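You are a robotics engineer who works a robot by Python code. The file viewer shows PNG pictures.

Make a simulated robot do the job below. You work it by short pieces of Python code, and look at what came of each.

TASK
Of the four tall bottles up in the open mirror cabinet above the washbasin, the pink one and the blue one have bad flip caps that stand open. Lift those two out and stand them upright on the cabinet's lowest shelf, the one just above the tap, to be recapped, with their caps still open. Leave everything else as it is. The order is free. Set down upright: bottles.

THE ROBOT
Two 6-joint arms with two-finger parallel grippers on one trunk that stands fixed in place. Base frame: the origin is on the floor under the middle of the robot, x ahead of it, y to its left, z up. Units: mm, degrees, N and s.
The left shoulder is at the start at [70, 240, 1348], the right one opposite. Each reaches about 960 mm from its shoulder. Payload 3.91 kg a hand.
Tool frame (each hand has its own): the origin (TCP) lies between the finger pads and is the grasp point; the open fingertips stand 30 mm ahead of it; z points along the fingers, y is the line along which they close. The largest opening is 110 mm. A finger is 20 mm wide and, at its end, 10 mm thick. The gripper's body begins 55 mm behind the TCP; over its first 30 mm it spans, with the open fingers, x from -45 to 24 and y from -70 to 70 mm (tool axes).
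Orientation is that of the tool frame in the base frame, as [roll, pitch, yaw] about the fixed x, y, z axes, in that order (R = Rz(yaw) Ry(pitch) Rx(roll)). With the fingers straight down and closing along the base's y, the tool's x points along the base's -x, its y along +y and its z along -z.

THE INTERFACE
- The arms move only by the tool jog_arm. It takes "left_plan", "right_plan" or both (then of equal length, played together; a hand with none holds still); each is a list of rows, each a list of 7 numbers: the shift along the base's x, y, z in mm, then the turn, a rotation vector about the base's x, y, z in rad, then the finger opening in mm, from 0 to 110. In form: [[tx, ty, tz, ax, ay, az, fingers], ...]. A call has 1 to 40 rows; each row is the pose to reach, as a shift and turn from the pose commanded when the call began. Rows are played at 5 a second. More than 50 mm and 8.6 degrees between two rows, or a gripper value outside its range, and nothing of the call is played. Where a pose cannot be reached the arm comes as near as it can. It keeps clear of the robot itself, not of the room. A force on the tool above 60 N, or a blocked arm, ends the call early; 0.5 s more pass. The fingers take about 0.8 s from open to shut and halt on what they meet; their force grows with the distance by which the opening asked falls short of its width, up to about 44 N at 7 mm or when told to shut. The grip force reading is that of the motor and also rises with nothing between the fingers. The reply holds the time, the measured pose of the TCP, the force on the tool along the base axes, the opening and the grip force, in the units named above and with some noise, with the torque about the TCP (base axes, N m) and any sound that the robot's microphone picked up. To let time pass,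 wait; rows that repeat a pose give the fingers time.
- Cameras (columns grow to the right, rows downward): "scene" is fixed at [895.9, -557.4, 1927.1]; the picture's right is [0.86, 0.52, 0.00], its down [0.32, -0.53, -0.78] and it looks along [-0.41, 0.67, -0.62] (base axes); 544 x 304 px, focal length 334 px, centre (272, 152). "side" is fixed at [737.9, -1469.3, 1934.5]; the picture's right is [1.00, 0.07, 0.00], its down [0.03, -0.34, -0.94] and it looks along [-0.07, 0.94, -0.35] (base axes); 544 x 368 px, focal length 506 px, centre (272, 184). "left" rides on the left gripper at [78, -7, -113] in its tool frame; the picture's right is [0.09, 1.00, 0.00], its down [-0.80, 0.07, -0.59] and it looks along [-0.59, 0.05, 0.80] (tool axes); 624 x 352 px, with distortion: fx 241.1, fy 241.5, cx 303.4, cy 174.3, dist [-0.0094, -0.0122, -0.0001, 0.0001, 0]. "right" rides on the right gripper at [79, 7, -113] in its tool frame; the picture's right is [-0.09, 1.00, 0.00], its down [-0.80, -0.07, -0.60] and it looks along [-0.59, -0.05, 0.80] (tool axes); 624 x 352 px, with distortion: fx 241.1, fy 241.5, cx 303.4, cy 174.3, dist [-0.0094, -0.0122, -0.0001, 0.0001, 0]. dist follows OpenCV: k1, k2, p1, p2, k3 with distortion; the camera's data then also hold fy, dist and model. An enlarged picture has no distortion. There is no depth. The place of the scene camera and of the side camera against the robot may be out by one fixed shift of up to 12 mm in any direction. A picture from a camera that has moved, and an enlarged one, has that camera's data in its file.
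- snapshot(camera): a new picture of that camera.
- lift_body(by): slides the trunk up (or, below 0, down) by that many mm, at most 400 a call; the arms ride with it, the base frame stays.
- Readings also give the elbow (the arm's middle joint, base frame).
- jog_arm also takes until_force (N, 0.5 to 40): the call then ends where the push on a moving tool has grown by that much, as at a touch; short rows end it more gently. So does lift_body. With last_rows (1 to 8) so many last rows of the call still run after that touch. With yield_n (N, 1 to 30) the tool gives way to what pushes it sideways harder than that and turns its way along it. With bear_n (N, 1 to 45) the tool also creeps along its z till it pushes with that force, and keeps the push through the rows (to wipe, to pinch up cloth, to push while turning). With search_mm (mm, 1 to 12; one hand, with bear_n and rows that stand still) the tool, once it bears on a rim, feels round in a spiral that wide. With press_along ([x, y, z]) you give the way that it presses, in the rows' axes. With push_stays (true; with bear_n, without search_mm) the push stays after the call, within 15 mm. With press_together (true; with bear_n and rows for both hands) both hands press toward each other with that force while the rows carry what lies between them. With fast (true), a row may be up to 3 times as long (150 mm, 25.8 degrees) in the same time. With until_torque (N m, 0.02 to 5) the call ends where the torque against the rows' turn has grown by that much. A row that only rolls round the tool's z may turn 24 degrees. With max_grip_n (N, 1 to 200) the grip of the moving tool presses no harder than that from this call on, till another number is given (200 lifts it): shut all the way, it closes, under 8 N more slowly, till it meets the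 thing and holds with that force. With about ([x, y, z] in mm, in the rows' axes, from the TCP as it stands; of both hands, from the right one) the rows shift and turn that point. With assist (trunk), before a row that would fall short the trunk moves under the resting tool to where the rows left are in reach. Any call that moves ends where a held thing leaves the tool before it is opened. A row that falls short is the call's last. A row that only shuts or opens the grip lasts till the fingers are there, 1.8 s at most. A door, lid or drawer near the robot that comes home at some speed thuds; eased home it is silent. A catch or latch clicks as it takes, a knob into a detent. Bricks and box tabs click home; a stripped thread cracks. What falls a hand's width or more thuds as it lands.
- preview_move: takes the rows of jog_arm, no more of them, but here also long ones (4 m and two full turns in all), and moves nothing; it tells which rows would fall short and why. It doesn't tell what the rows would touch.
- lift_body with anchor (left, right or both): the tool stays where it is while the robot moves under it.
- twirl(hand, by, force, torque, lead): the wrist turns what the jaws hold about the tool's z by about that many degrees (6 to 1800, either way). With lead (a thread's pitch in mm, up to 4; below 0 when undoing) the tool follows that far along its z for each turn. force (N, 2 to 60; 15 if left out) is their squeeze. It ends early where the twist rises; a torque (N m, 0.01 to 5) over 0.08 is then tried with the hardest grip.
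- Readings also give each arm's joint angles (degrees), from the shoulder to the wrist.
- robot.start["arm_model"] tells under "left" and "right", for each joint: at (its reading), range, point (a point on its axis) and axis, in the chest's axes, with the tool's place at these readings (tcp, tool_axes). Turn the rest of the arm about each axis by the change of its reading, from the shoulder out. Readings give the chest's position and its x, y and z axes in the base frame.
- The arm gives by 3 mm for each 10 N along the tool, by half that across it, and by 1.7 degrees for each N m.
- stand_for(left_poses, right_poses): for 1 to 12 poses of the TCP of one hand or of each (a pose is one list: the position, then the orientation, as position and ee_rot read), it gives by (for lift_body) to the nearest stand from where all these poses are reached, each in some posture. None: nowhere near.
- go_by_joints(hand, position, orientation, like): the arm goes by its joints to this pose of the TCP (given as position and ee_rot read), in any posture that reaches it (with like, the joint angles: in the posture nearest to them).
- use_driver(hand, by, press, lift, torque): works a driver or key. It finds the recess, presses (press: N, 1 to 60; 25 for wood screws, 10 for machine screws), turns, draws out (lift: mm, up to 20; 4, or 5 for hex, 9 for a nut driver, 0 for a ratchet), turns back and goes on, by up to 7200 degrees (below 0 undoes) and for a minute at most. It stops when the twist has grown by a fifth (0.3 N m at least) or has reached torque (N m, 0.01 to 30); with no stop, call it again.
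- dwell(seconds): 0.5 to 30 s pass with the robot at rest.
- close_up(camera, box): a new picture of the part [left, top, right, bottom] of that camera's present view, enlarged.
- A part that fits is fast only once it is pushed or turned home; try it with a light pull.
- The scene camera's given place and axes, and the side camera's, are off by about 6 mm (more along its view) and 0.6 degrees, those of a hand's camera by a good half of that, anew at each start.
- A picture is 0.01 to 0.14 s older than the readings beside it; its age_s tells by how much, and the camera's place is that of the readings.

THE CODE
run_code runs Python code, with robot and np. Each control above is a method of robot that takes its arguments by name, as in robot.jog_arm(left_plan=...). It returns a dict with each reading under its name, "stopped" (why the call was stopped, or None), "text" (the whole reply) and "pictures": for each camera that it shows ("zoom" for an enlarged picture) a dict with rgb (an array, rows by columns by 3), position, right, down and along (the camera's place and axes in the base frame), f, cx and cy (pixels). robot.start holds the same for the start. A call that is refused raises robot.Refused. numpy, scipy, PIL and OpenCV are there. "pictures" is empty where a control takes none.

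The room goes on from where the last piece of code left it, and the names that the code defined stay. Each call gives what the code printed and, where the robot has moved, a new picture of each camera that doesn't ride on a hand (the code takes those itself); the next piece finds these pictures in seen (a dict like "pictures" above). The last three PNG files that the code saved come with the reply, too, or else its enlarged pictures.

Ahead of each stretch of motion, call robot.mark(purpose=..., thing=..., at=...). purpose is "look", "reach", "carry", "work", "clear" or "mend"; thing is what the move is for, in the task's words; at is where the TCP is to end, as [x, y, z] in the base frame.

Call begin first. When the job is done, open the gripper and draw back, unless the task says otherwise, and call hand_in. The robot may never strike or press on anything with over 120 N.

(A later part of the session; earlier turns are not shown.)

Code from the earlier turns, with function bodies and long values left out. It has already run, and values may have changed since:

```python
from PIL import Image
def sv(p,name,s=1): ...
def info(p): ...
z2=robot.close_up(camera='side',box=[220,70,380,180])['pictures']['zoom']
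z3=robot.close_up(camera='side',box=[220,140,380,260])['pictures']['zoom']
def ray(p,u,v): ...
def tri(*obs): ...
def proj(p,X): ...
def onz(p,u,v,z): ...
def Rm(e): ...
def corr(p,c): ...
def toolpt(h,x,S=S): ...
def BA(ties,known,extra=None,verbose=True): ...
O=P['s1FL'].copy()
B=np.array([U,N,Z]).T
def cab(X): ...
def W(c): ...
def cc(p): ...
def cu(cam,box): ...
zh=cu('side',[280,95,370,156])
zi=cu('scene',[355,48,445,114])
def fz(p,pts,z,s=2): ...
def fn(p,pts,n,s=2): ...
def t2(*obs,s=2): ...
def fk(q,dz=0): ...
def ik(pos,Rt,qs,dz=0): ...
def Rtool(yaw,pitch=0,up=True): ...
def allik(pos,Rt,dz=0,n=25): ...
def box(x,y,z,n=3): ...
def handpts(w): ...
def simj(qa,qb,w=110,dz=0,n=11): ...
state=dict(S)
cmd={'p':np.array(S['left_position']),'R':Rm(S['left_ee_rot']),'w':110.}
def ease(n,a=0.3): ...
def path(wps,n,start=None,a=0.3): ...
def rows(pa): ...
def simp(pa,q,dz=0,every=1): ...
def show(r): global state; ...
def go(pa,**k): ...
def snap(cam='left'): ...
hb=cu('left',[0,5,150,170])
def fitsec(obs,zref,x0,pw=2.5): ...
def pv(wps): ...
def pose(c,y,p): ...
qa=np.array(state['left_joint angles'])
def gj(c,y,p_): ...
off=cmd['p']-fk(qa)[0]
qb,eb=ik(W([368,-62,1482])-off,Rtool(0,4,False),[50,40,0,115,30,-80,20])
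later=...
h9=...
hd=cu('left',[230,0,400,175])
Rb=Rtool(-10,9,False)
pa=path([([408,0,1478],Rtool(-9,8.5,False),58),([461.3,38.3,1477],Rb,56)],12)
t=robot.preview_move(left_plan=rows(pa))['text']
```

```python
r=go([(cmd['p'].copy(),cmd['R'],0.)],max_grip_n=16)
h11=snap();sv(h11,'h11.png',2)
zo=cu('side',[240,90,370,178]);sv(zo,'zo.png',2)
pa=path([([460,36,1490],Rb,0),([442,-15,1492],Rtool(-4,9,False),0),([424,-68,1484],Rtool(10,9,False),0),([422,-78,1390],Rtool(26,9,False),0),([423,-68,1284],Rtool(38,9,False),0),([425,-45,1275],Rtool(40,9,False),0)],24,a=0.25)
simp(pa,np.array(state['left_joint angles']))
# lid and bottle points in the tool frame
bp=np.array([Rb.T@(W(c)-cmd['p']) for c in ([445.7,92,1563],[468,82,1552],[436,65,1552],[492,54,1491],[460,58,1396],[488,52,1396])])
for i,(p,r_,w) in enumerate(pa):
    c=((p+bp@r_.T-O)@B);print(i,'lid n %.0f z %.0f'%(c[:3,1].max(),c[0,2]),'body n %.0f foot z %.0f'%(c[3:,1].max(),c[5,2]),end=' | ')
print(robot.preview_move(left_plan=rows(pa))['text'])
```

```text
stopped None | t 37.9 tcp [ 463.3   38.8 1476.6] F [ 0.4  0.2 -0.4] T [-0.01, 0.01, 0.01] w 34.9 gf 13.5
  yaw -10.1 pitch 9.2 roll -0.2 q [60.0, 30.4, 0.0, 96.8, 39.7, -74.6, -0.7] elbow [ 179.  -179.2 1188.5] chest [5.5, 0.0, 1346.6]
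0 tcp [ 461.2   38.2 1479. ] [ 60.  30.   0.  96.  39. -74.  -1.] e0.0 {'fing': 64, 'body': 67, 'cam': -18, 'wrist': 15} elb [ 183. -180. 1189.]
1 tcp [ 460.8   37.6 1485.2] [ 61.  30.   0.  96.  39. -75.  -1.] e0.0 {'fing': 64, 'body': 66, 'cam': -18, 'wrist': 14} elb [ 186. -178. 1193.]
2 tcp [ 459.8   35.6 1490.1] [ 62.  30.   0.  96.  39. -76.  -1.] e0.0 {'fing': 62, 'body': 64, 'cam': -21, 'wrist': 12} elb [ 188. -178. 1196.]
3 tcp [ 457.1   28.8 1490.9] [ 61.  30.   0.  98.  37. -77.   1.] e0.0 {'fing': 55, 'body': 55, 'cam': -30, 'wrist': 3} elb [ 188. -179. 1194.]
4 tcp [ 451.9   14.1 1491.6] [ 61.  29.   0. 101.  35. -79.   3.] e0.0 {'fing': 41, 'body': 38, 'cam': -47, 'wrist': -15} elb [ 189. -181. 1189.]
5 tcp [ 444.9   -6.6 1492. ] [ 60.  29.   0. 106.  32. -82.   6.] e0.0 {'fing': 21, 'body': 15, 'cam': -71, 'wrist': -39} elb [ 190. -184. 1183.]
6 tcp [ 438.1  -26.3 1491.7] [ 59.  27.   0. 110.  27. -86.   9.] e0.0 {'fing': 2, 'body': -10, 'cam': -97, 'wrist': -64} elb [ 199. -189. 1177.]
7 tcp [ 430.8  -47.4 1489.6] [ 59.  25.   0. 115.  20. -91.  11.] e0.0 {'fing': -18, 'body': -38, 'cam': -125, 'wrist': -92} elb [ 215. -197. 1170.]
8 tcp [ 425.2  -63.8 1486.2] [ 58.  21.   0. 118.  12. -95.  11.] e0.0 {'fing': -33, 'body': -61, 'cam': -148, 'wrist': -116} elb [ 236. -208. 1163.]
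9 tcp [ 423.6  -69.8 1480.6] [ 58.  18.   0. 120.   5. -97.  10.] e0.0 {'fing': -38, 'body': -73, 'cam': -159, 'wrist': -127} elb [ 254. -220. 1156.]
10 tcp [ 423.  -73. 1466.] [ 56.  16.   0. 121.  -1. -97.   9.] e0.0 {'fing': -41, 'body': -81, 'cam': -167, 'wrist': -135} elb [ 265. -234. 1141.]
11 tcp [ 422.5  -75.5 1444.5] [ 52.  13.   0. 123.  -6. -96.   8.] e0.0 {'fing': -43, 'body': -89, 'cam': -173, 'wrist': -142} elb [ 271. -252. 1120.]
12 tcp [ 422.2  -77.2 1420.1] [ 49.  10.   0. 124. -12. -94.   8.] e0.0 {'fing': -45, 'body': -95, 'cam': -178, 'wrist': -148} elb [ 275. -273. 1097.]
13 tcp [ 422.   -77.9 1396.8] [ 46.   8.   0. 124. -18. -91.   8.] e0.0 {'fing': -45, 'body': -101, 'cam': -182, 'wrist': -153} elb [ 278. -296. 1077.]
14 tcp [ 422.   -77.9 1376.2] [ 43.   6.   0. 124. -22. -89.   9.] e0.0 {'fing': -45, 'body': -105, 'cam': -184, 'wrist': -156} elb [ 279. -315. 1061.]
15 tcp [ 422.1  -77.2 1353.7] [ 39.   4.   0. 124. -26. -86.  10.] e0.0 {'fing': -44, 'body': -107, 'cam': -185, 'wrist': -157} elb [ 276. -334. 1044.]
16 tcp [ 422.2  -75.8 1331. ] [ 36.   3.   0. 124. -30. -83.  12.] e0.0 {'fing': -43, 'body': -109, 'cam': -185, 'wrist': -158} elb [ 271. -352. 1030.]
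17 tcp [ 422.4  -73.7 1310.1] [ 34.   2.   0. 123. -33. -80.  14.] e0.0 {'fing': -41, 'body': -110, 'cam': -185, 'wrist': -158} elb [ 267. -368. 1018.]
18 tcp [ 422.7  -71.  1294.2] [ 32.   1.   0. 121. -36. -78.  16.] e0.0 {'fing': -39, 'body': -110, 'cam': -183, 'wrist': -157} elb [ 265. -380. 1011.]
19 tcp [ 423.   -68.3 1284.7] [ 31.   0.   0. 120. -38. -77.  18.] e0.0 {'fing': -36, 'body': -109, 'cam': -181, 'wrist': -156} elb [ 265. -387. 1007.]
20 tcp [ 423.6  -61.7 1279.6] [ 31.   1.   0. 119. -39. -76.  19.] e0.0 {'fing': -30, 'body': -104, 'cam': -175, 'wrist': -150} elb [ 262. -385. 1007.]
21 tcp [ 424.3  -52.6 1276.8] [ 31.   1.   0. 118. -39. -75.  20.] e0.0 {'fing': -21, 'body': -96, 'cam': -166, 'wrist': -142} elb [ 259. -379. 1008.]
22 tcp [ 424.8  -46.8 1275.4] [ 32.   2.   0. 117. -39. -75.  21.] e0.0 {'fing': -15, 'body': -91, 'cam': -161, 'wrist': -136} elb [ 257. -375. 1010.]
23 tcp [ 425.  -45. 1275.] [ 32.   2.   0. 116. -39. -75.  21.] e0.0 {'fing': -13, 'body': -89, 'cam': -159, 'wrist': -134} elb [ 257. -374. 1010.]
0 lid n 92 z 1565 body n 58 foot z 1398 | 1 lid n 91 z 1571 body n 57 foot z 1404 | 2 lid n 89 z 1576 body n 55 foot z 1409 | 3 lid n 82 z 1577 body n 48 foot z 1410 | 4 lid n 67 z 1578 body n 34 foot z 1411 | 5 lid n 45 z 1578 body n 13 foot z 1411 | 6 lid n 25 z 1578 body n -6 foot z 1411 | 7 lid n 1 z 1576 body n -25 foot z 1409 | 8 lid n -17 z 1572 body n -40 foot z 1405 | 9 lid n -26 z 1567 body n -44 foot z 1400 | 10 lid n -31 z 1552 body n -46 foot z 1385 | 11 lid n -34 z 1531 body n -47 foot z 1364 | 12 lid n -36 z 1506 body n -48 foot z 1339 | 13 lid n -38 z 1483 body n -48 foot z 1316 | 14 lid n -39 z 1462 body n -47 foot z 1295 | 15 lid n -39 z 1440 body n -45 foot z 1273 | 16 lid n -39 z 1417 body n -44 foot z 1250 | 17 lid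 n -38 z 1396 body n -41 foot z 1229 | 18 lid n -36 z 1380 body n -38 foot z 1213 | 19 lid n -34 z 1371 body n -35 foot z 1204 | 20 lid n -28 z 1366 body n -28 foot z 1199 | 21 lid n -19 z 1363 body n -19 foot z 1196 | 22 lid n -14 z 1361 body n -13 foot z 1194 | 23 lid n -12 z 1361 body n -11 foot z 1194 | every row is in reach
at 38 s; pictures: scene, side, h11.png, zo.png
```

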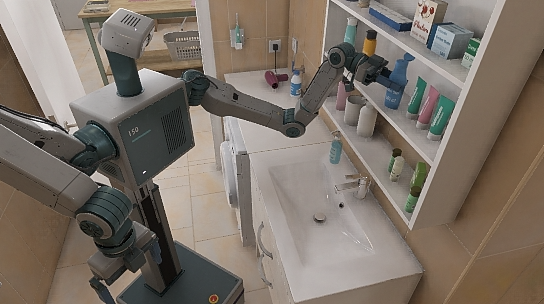

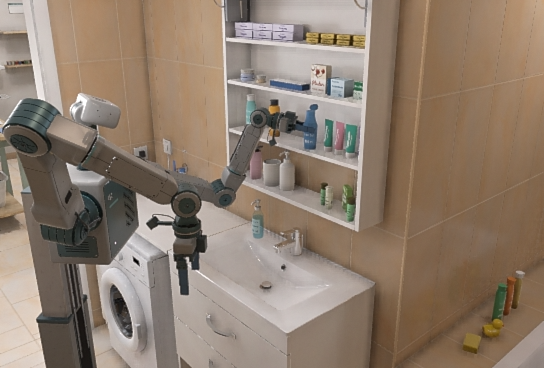

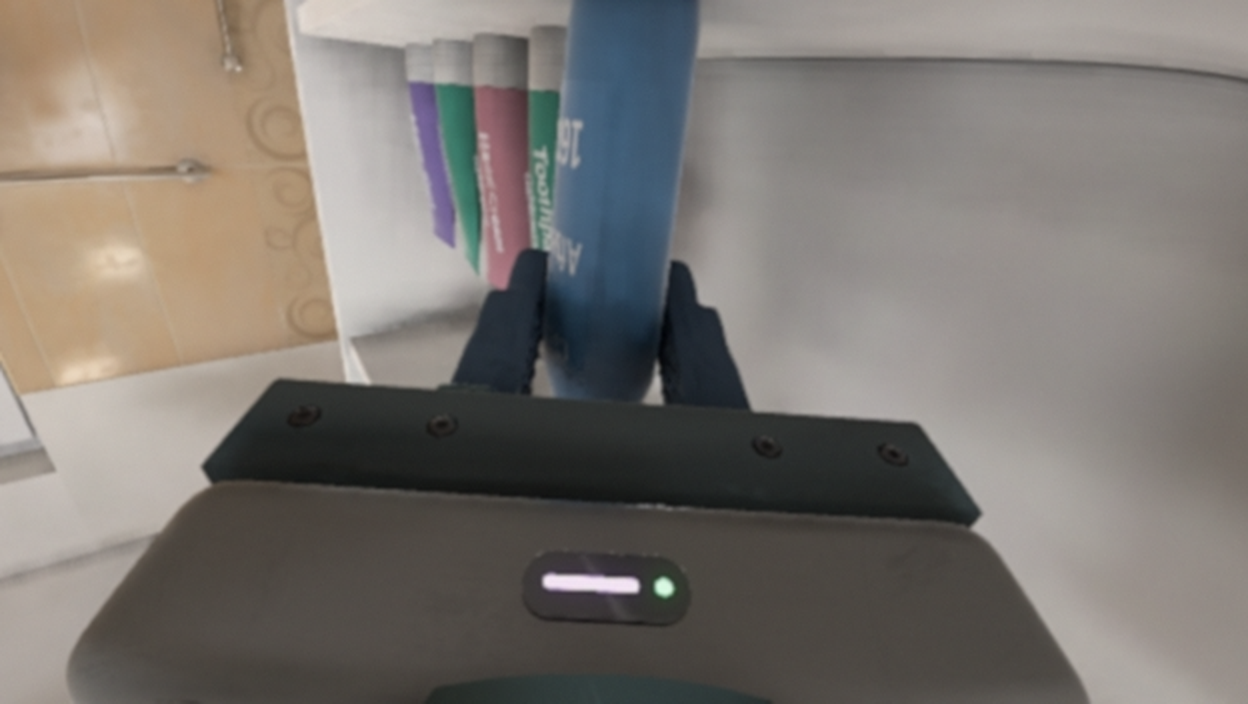

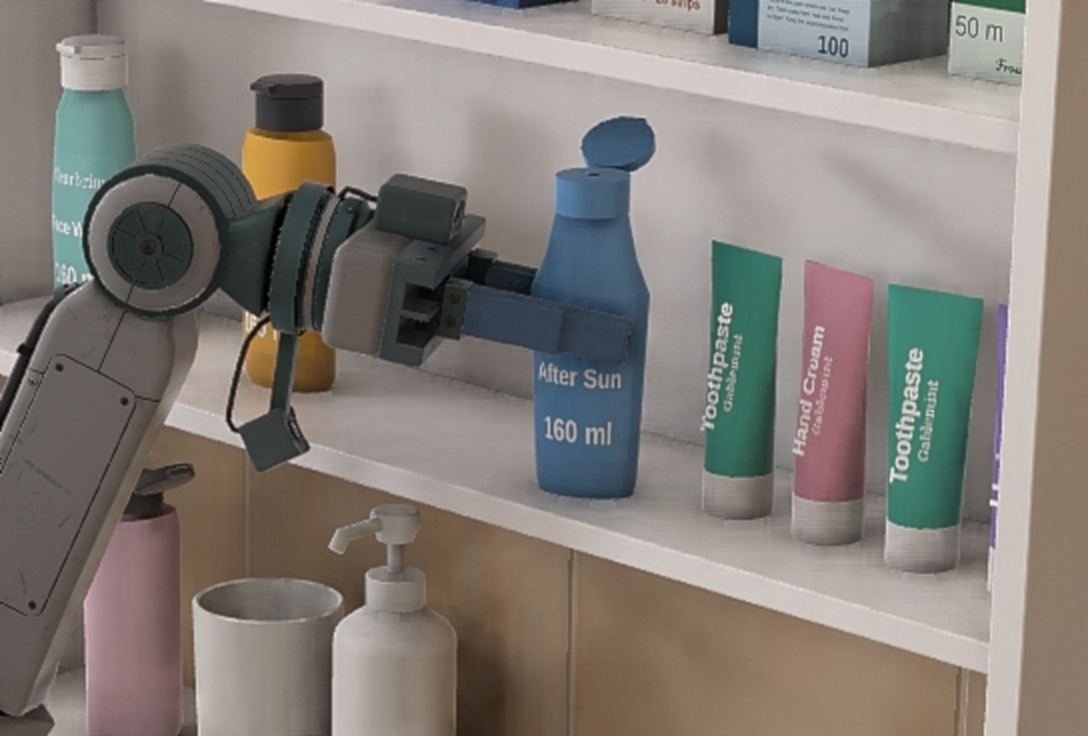

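```python
robot.mark(purpose='carry',thing='blue bottle',at=W([433,54,1260]).round(1).tolist())
r=go(pa)
h12=snap();sv(h12,'h12.png',2)
zo=cu('side',[235,135,365,223]);sv(zo,'zo.png',2)
zp=cu('scene',[310,90,430,180]);sv(zp,'zp.png',2)
```

```text
stopped None | t 43.6 tcp [ 426.5  -44.3 1275.6] F [-0.3  0.4 -2.2] T [0.01, 0.05, 0.0] w 34.9 gf 12.9
  yaw 39.9 pitch 9.2 roll 0.3 q [31.8, 2.1, 0.0, 117.0, -39.3, -75.7, 20.7] elbow [ 254.7 -375.4 1011. ] chest [4.4, -1.0, 1347.1]
at 44 s; pictures: scene, side, h12.png, zo.png, zp.png
```

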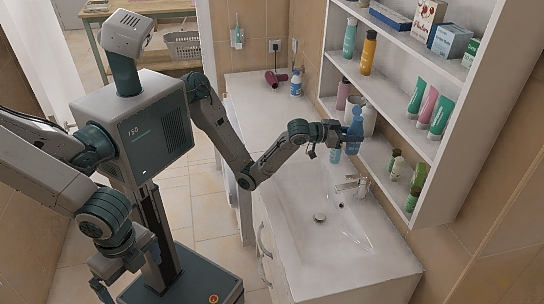

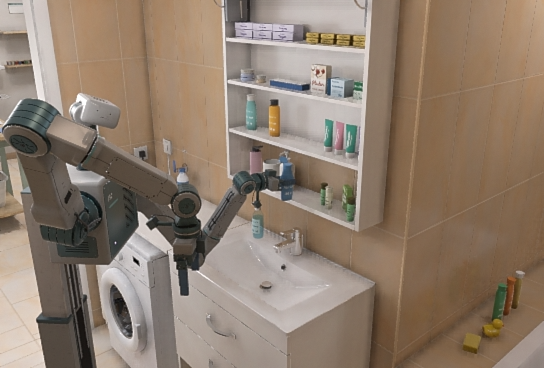

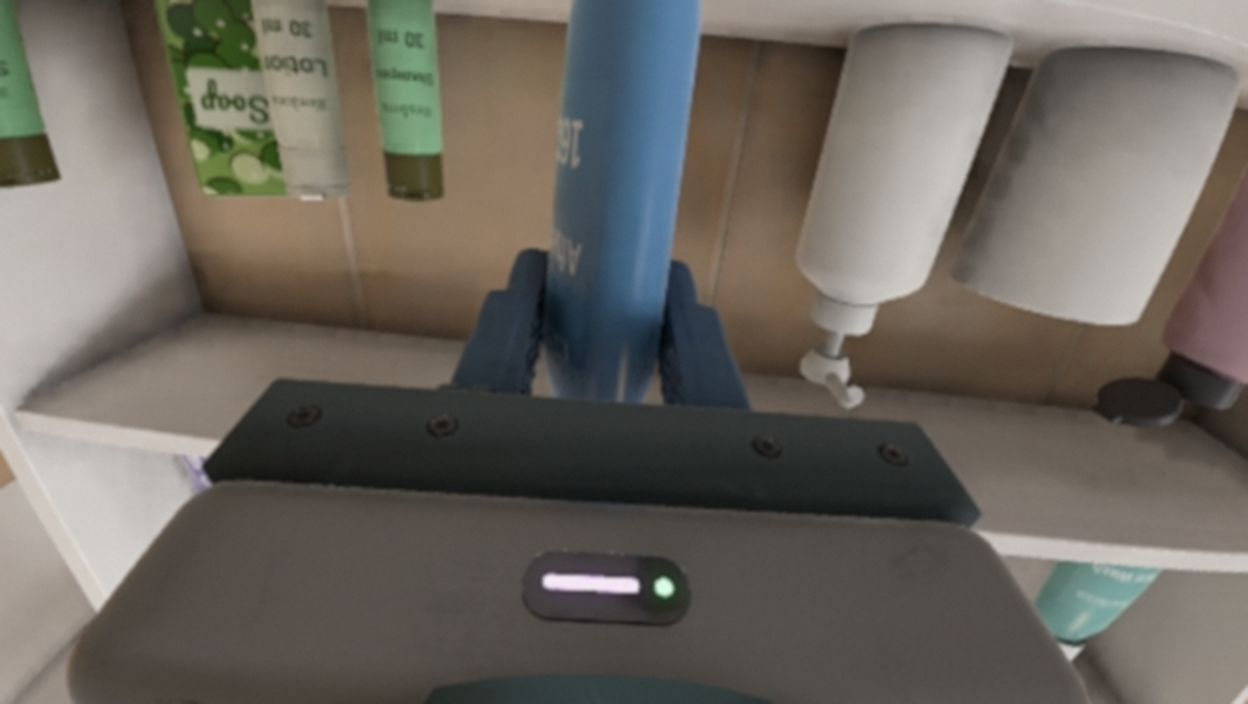

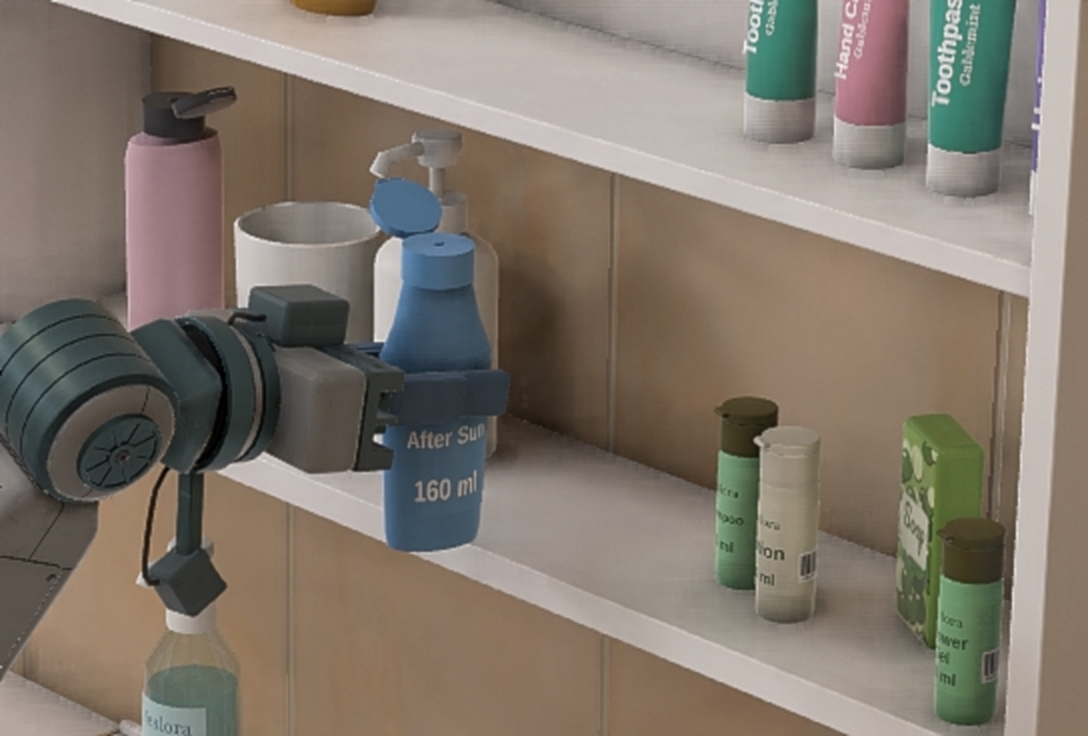

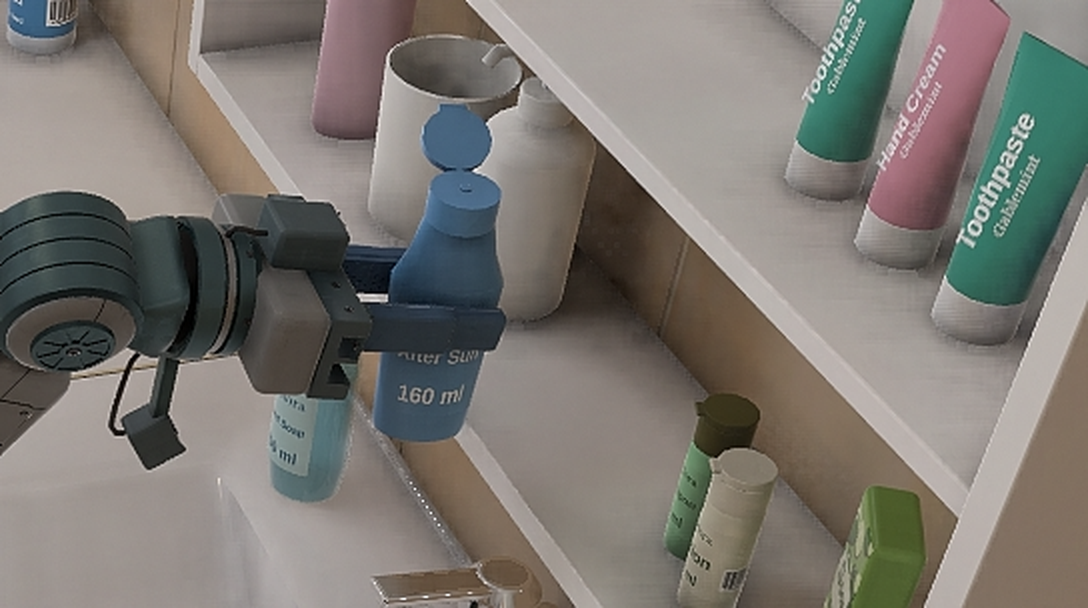

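```python
print('cap',t2((zo,438,244),(zp,465,188)),'tab',t2((zo,384,182),(zp,454,105)))
Rq=Rtool(40,9,False)
pa=path([([432.7,51,1273],Rq,0),([433,54,1266],Rq,0)],10)
dn=[(W([433,54,z]),Rq,0.) for z in np.arange(1264.5,1252,-1.5)]
t=robot.preview_move(left_plan=rows(pa+dn))['text'];print(t)
if t.startswith('every'):
    robot.mark(purpose='carry',thing='blue bottle',at=W([433,54,1260]).round(1).tolist())
    r=go(pa)
    if not r['stopped']: r=go(dn,until_force=3)
    h13=snap();sv(h13,'h13.png',2)
    zo=cu('side',[255,140,365,215]);sv(zo,'zo.png',2)
    zp=cu('scene',[330,100,430,170]);sv(zp,'zp.png',2)
```

```text
cap (array([ 428.2,  -38.9, 1342.4]), [0.2, 0.2]) tab (array([ 373.3,  -21.7, 1355.6]), [0.8, 0.8])
every row is in reach
stopped None | t 46.0 tcp [ 433.4   56.  1265.4] F [-0.  -0.3 -2.2] T [0.0, 0.02, 0.01] w 34.7 gf 12.5
  yaw 39.9 pitch 9.2 roll 0.3 q [37.4, 12.1, 0.0, 101.3, -32.1, -69.1, 29.0] elbow [ 224.2 -303.8 1042.6] chest [4.7, -0.5, 1347.1]
stopped stopped in row 8 (left hand): the force on the tool changed by as much as was asked; the commanded pose now lies on the row's line, as far along as the tool got | t 48.0 tcp [ 433.    55.  1259.6] F [ 0.6 -0.  -0.9] T [-0.02, -0.01, 0.0] w 34.7 gf 12.8
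  yaw 39.8 pitch 9.2 roll 0.3 q [36.7, 12.1, 0.0, 101.3, -32.4, -68.5, 29.6] elbow [ 224.7 -307.8 1038.4] chest [4.7, -0.5, 1347.1]
at 48 s; pictures: scene, side, h13.png, zo.png, zp.png
```

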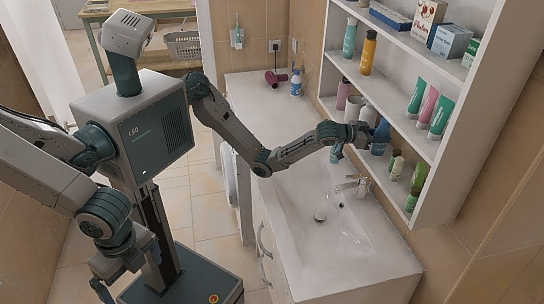

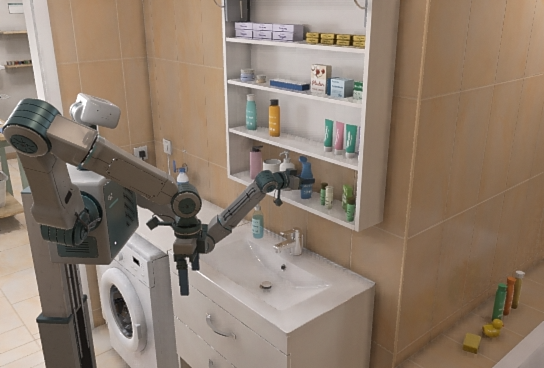

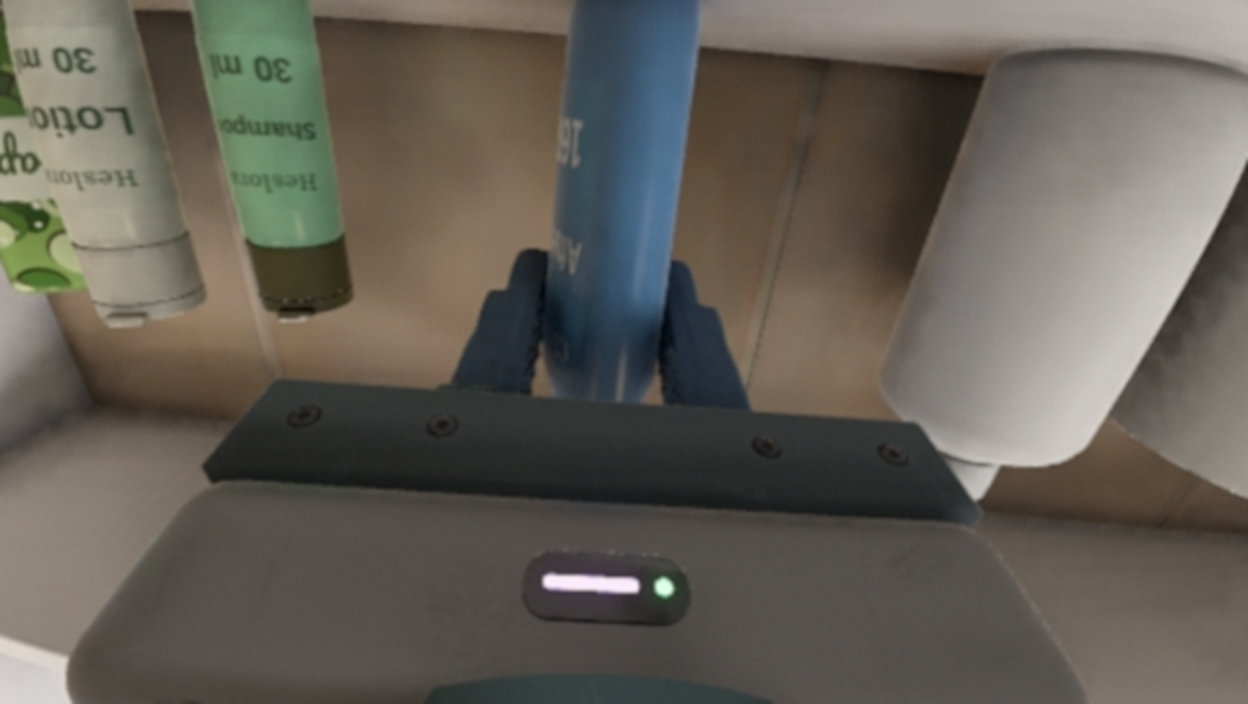

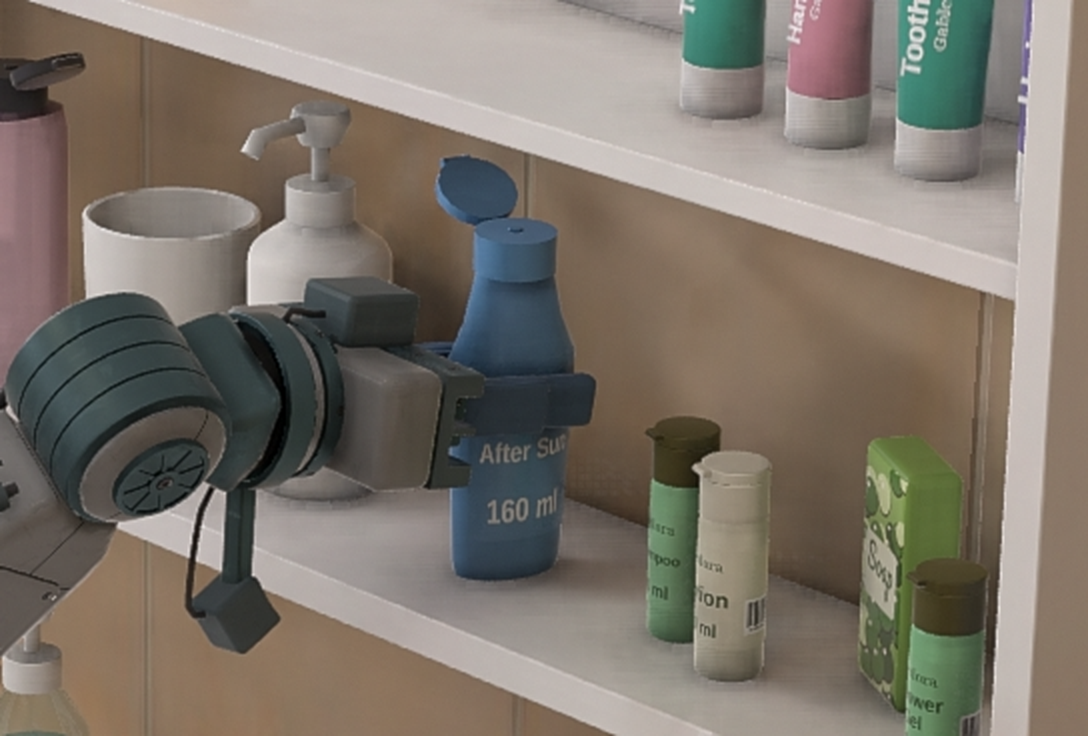

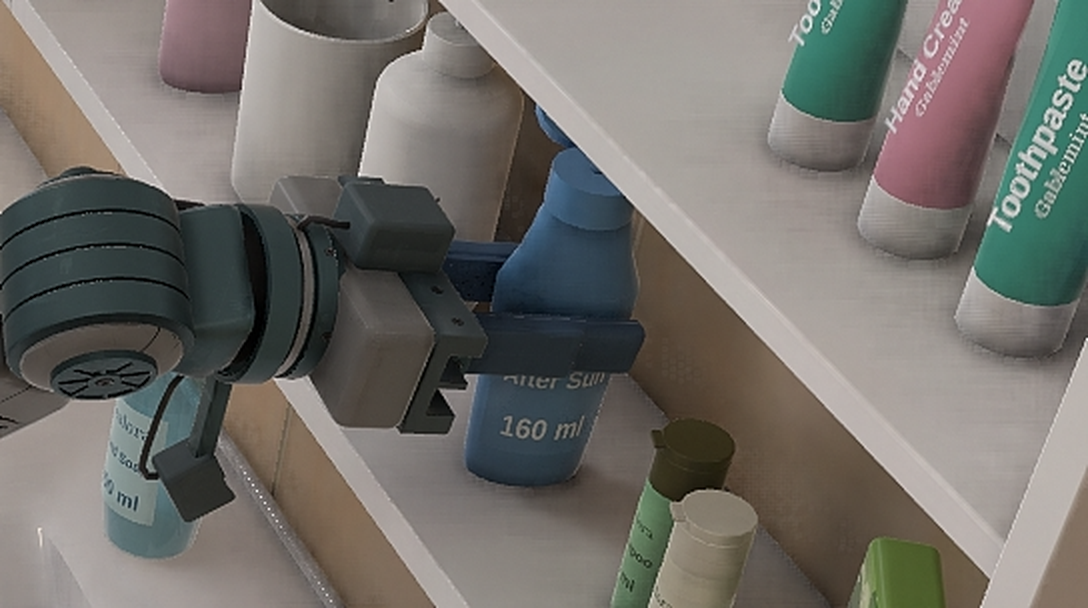

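```python
cmd.update(p=W([433,54,1259.6]),R=Rq,w=0.)
op=[(cmd['p'].copy(),Rq,62.)]
pa=path([([426,-25,1268],Rq,62),([415,-130,1295],Rq,85)],10,start=dict(cmd,w=62.))
simp(pa,np.array(state['left_joint angles']),every=3)
t=robot.preview_move(left_plan=rows(op+pa))['text'];print(t)
if t.startswith('every'):
    robot.mark(purpose='clear',thing='blue bottle',at=W([415,-130,1295]).round(1).tolist())
    r=go(op+pa)
    f1=cu('side',[220,70,380,180]);f2=cu('side',[220,140,380,260])
    Image.fromarray(np.vstack([np.hstack([z2['rgb'],f1['rgb']]),np.hstack([z3['rgb'],f2['rgb']])])).save('cmp.png')
    f3=cu('scene',[305,65,445,220]);sv(f3,'f3.png',2)
    h14=snap();sv(h14,'h14.png',2)
```

```text
0 tcp [ 432.6   49.5 1259.8] [ 37.  12.   0. 101. -33. -68.  30.] e0.0 {'fing': 84, 'body': 6, 'cam': -64, 'wrist': -40} elb [ 226. -311. 1037.]
3 tcp [ 427.1  -12.9 1266.3] [ 33.   6.   0. 111. -37. -73.  25.] e0.0 {'fing': 22, 'body': -57, 'cam': -127, 'wrist': -102} elb [ 241. -351. 1016.]
6 tcp [ 419.3  -91.4 1282.7] [ 30.  -5.   0. 123. -44. -76.  16.] e0.0 {'fing': -56, 'body': -135, 'cam': -205, 'wrist': -181} elb [ 282. -418. 1002.]
9 tcp [ 415. -130. 1295.] [ 29. -12.   0. 128. -48. -76.   9.] e0.0 {'fing': -94, 'body': -174, 'cam': -244, 'wrist': -219} elb [ 313. -462. 1006.]
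every row is in reach
stopped None | t 51.1 tcp [ 415.3 -131.6 1294.7] F [-0.6  0.3 -0.3] T [-0.01, 0.02, 0.01] w 84.3 gf 0.1
  yaw 39.8 pitch 8.9 roll 0.3 q [28.6, -12.5, 0.0, 128.6, -48.5, -75.8, 8.7] elbow [ 311.1 -462.5 1008. ] chest [3.2, -0.3, 1347.4]
at 51 s; pictures: scene, side, cmp.png, f3.png, h14.png
```

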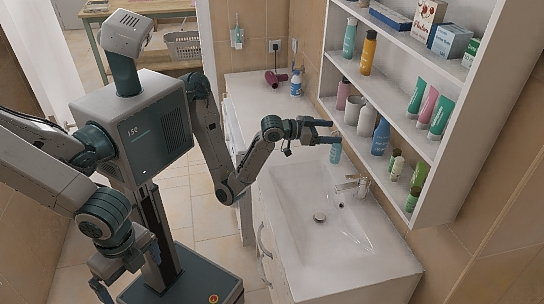

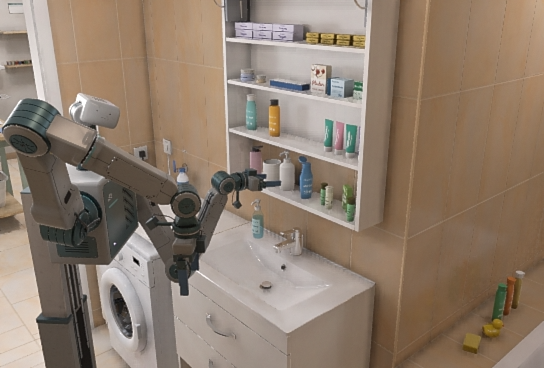

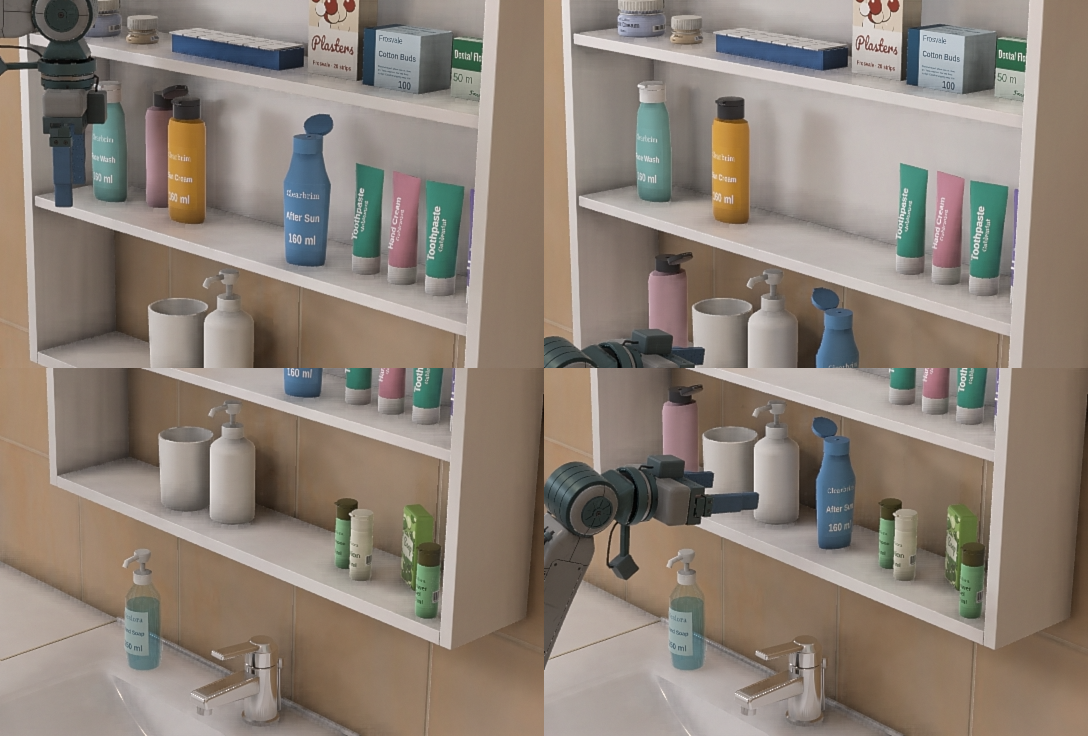

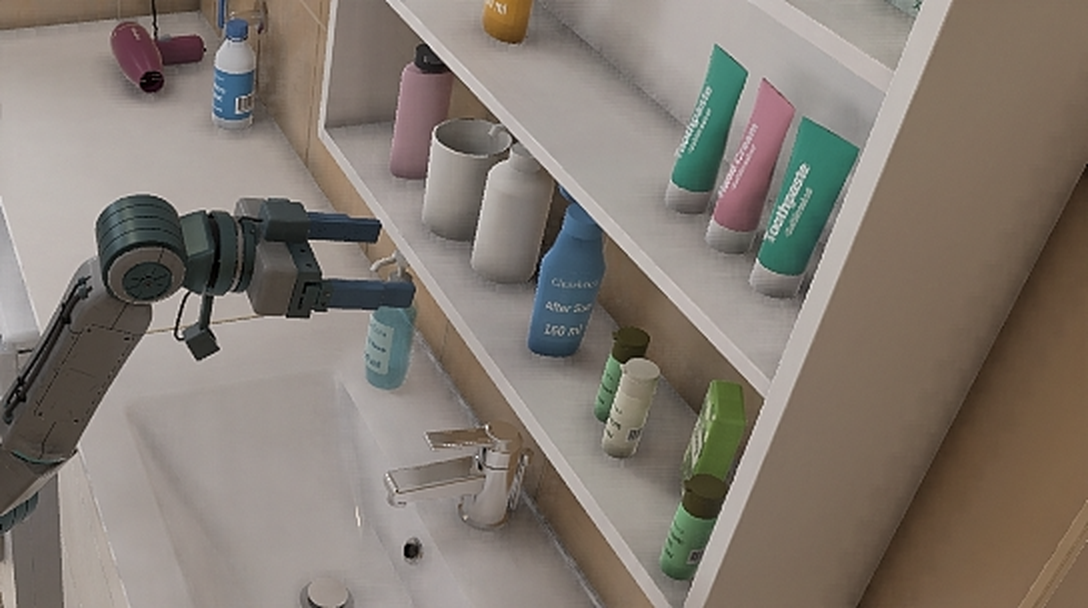

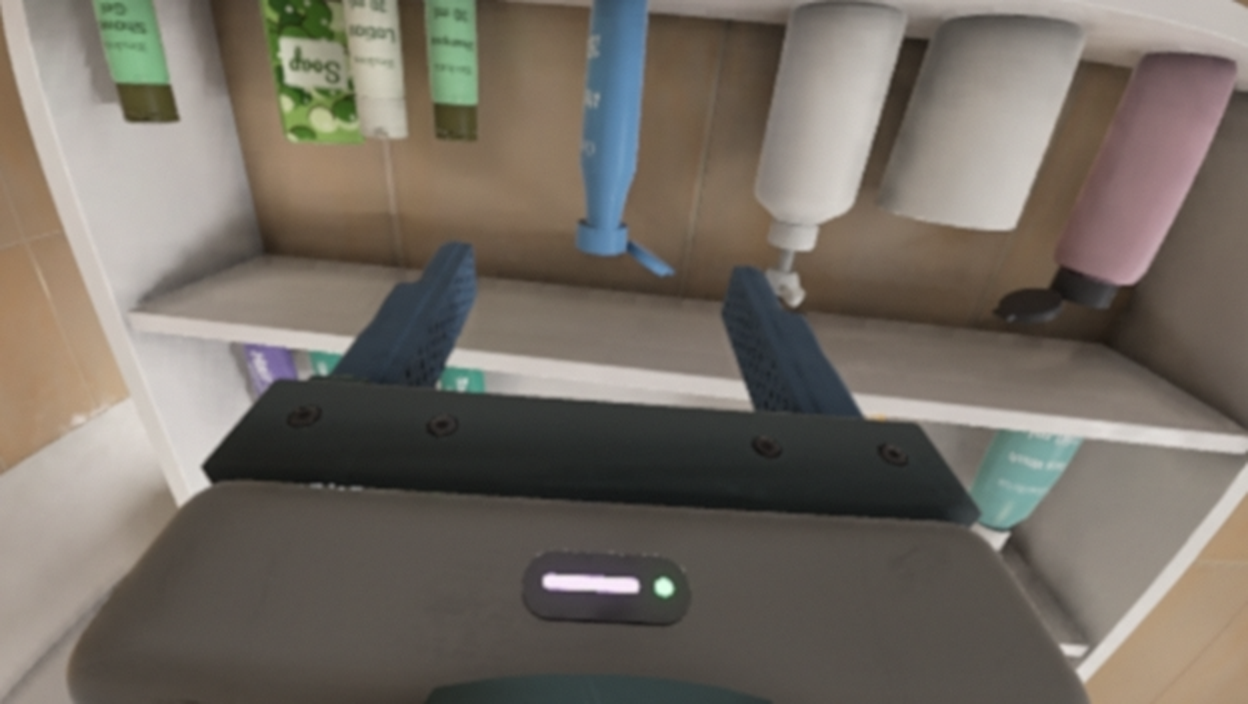

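Request:
hand_in()

```text
Handed in.
```

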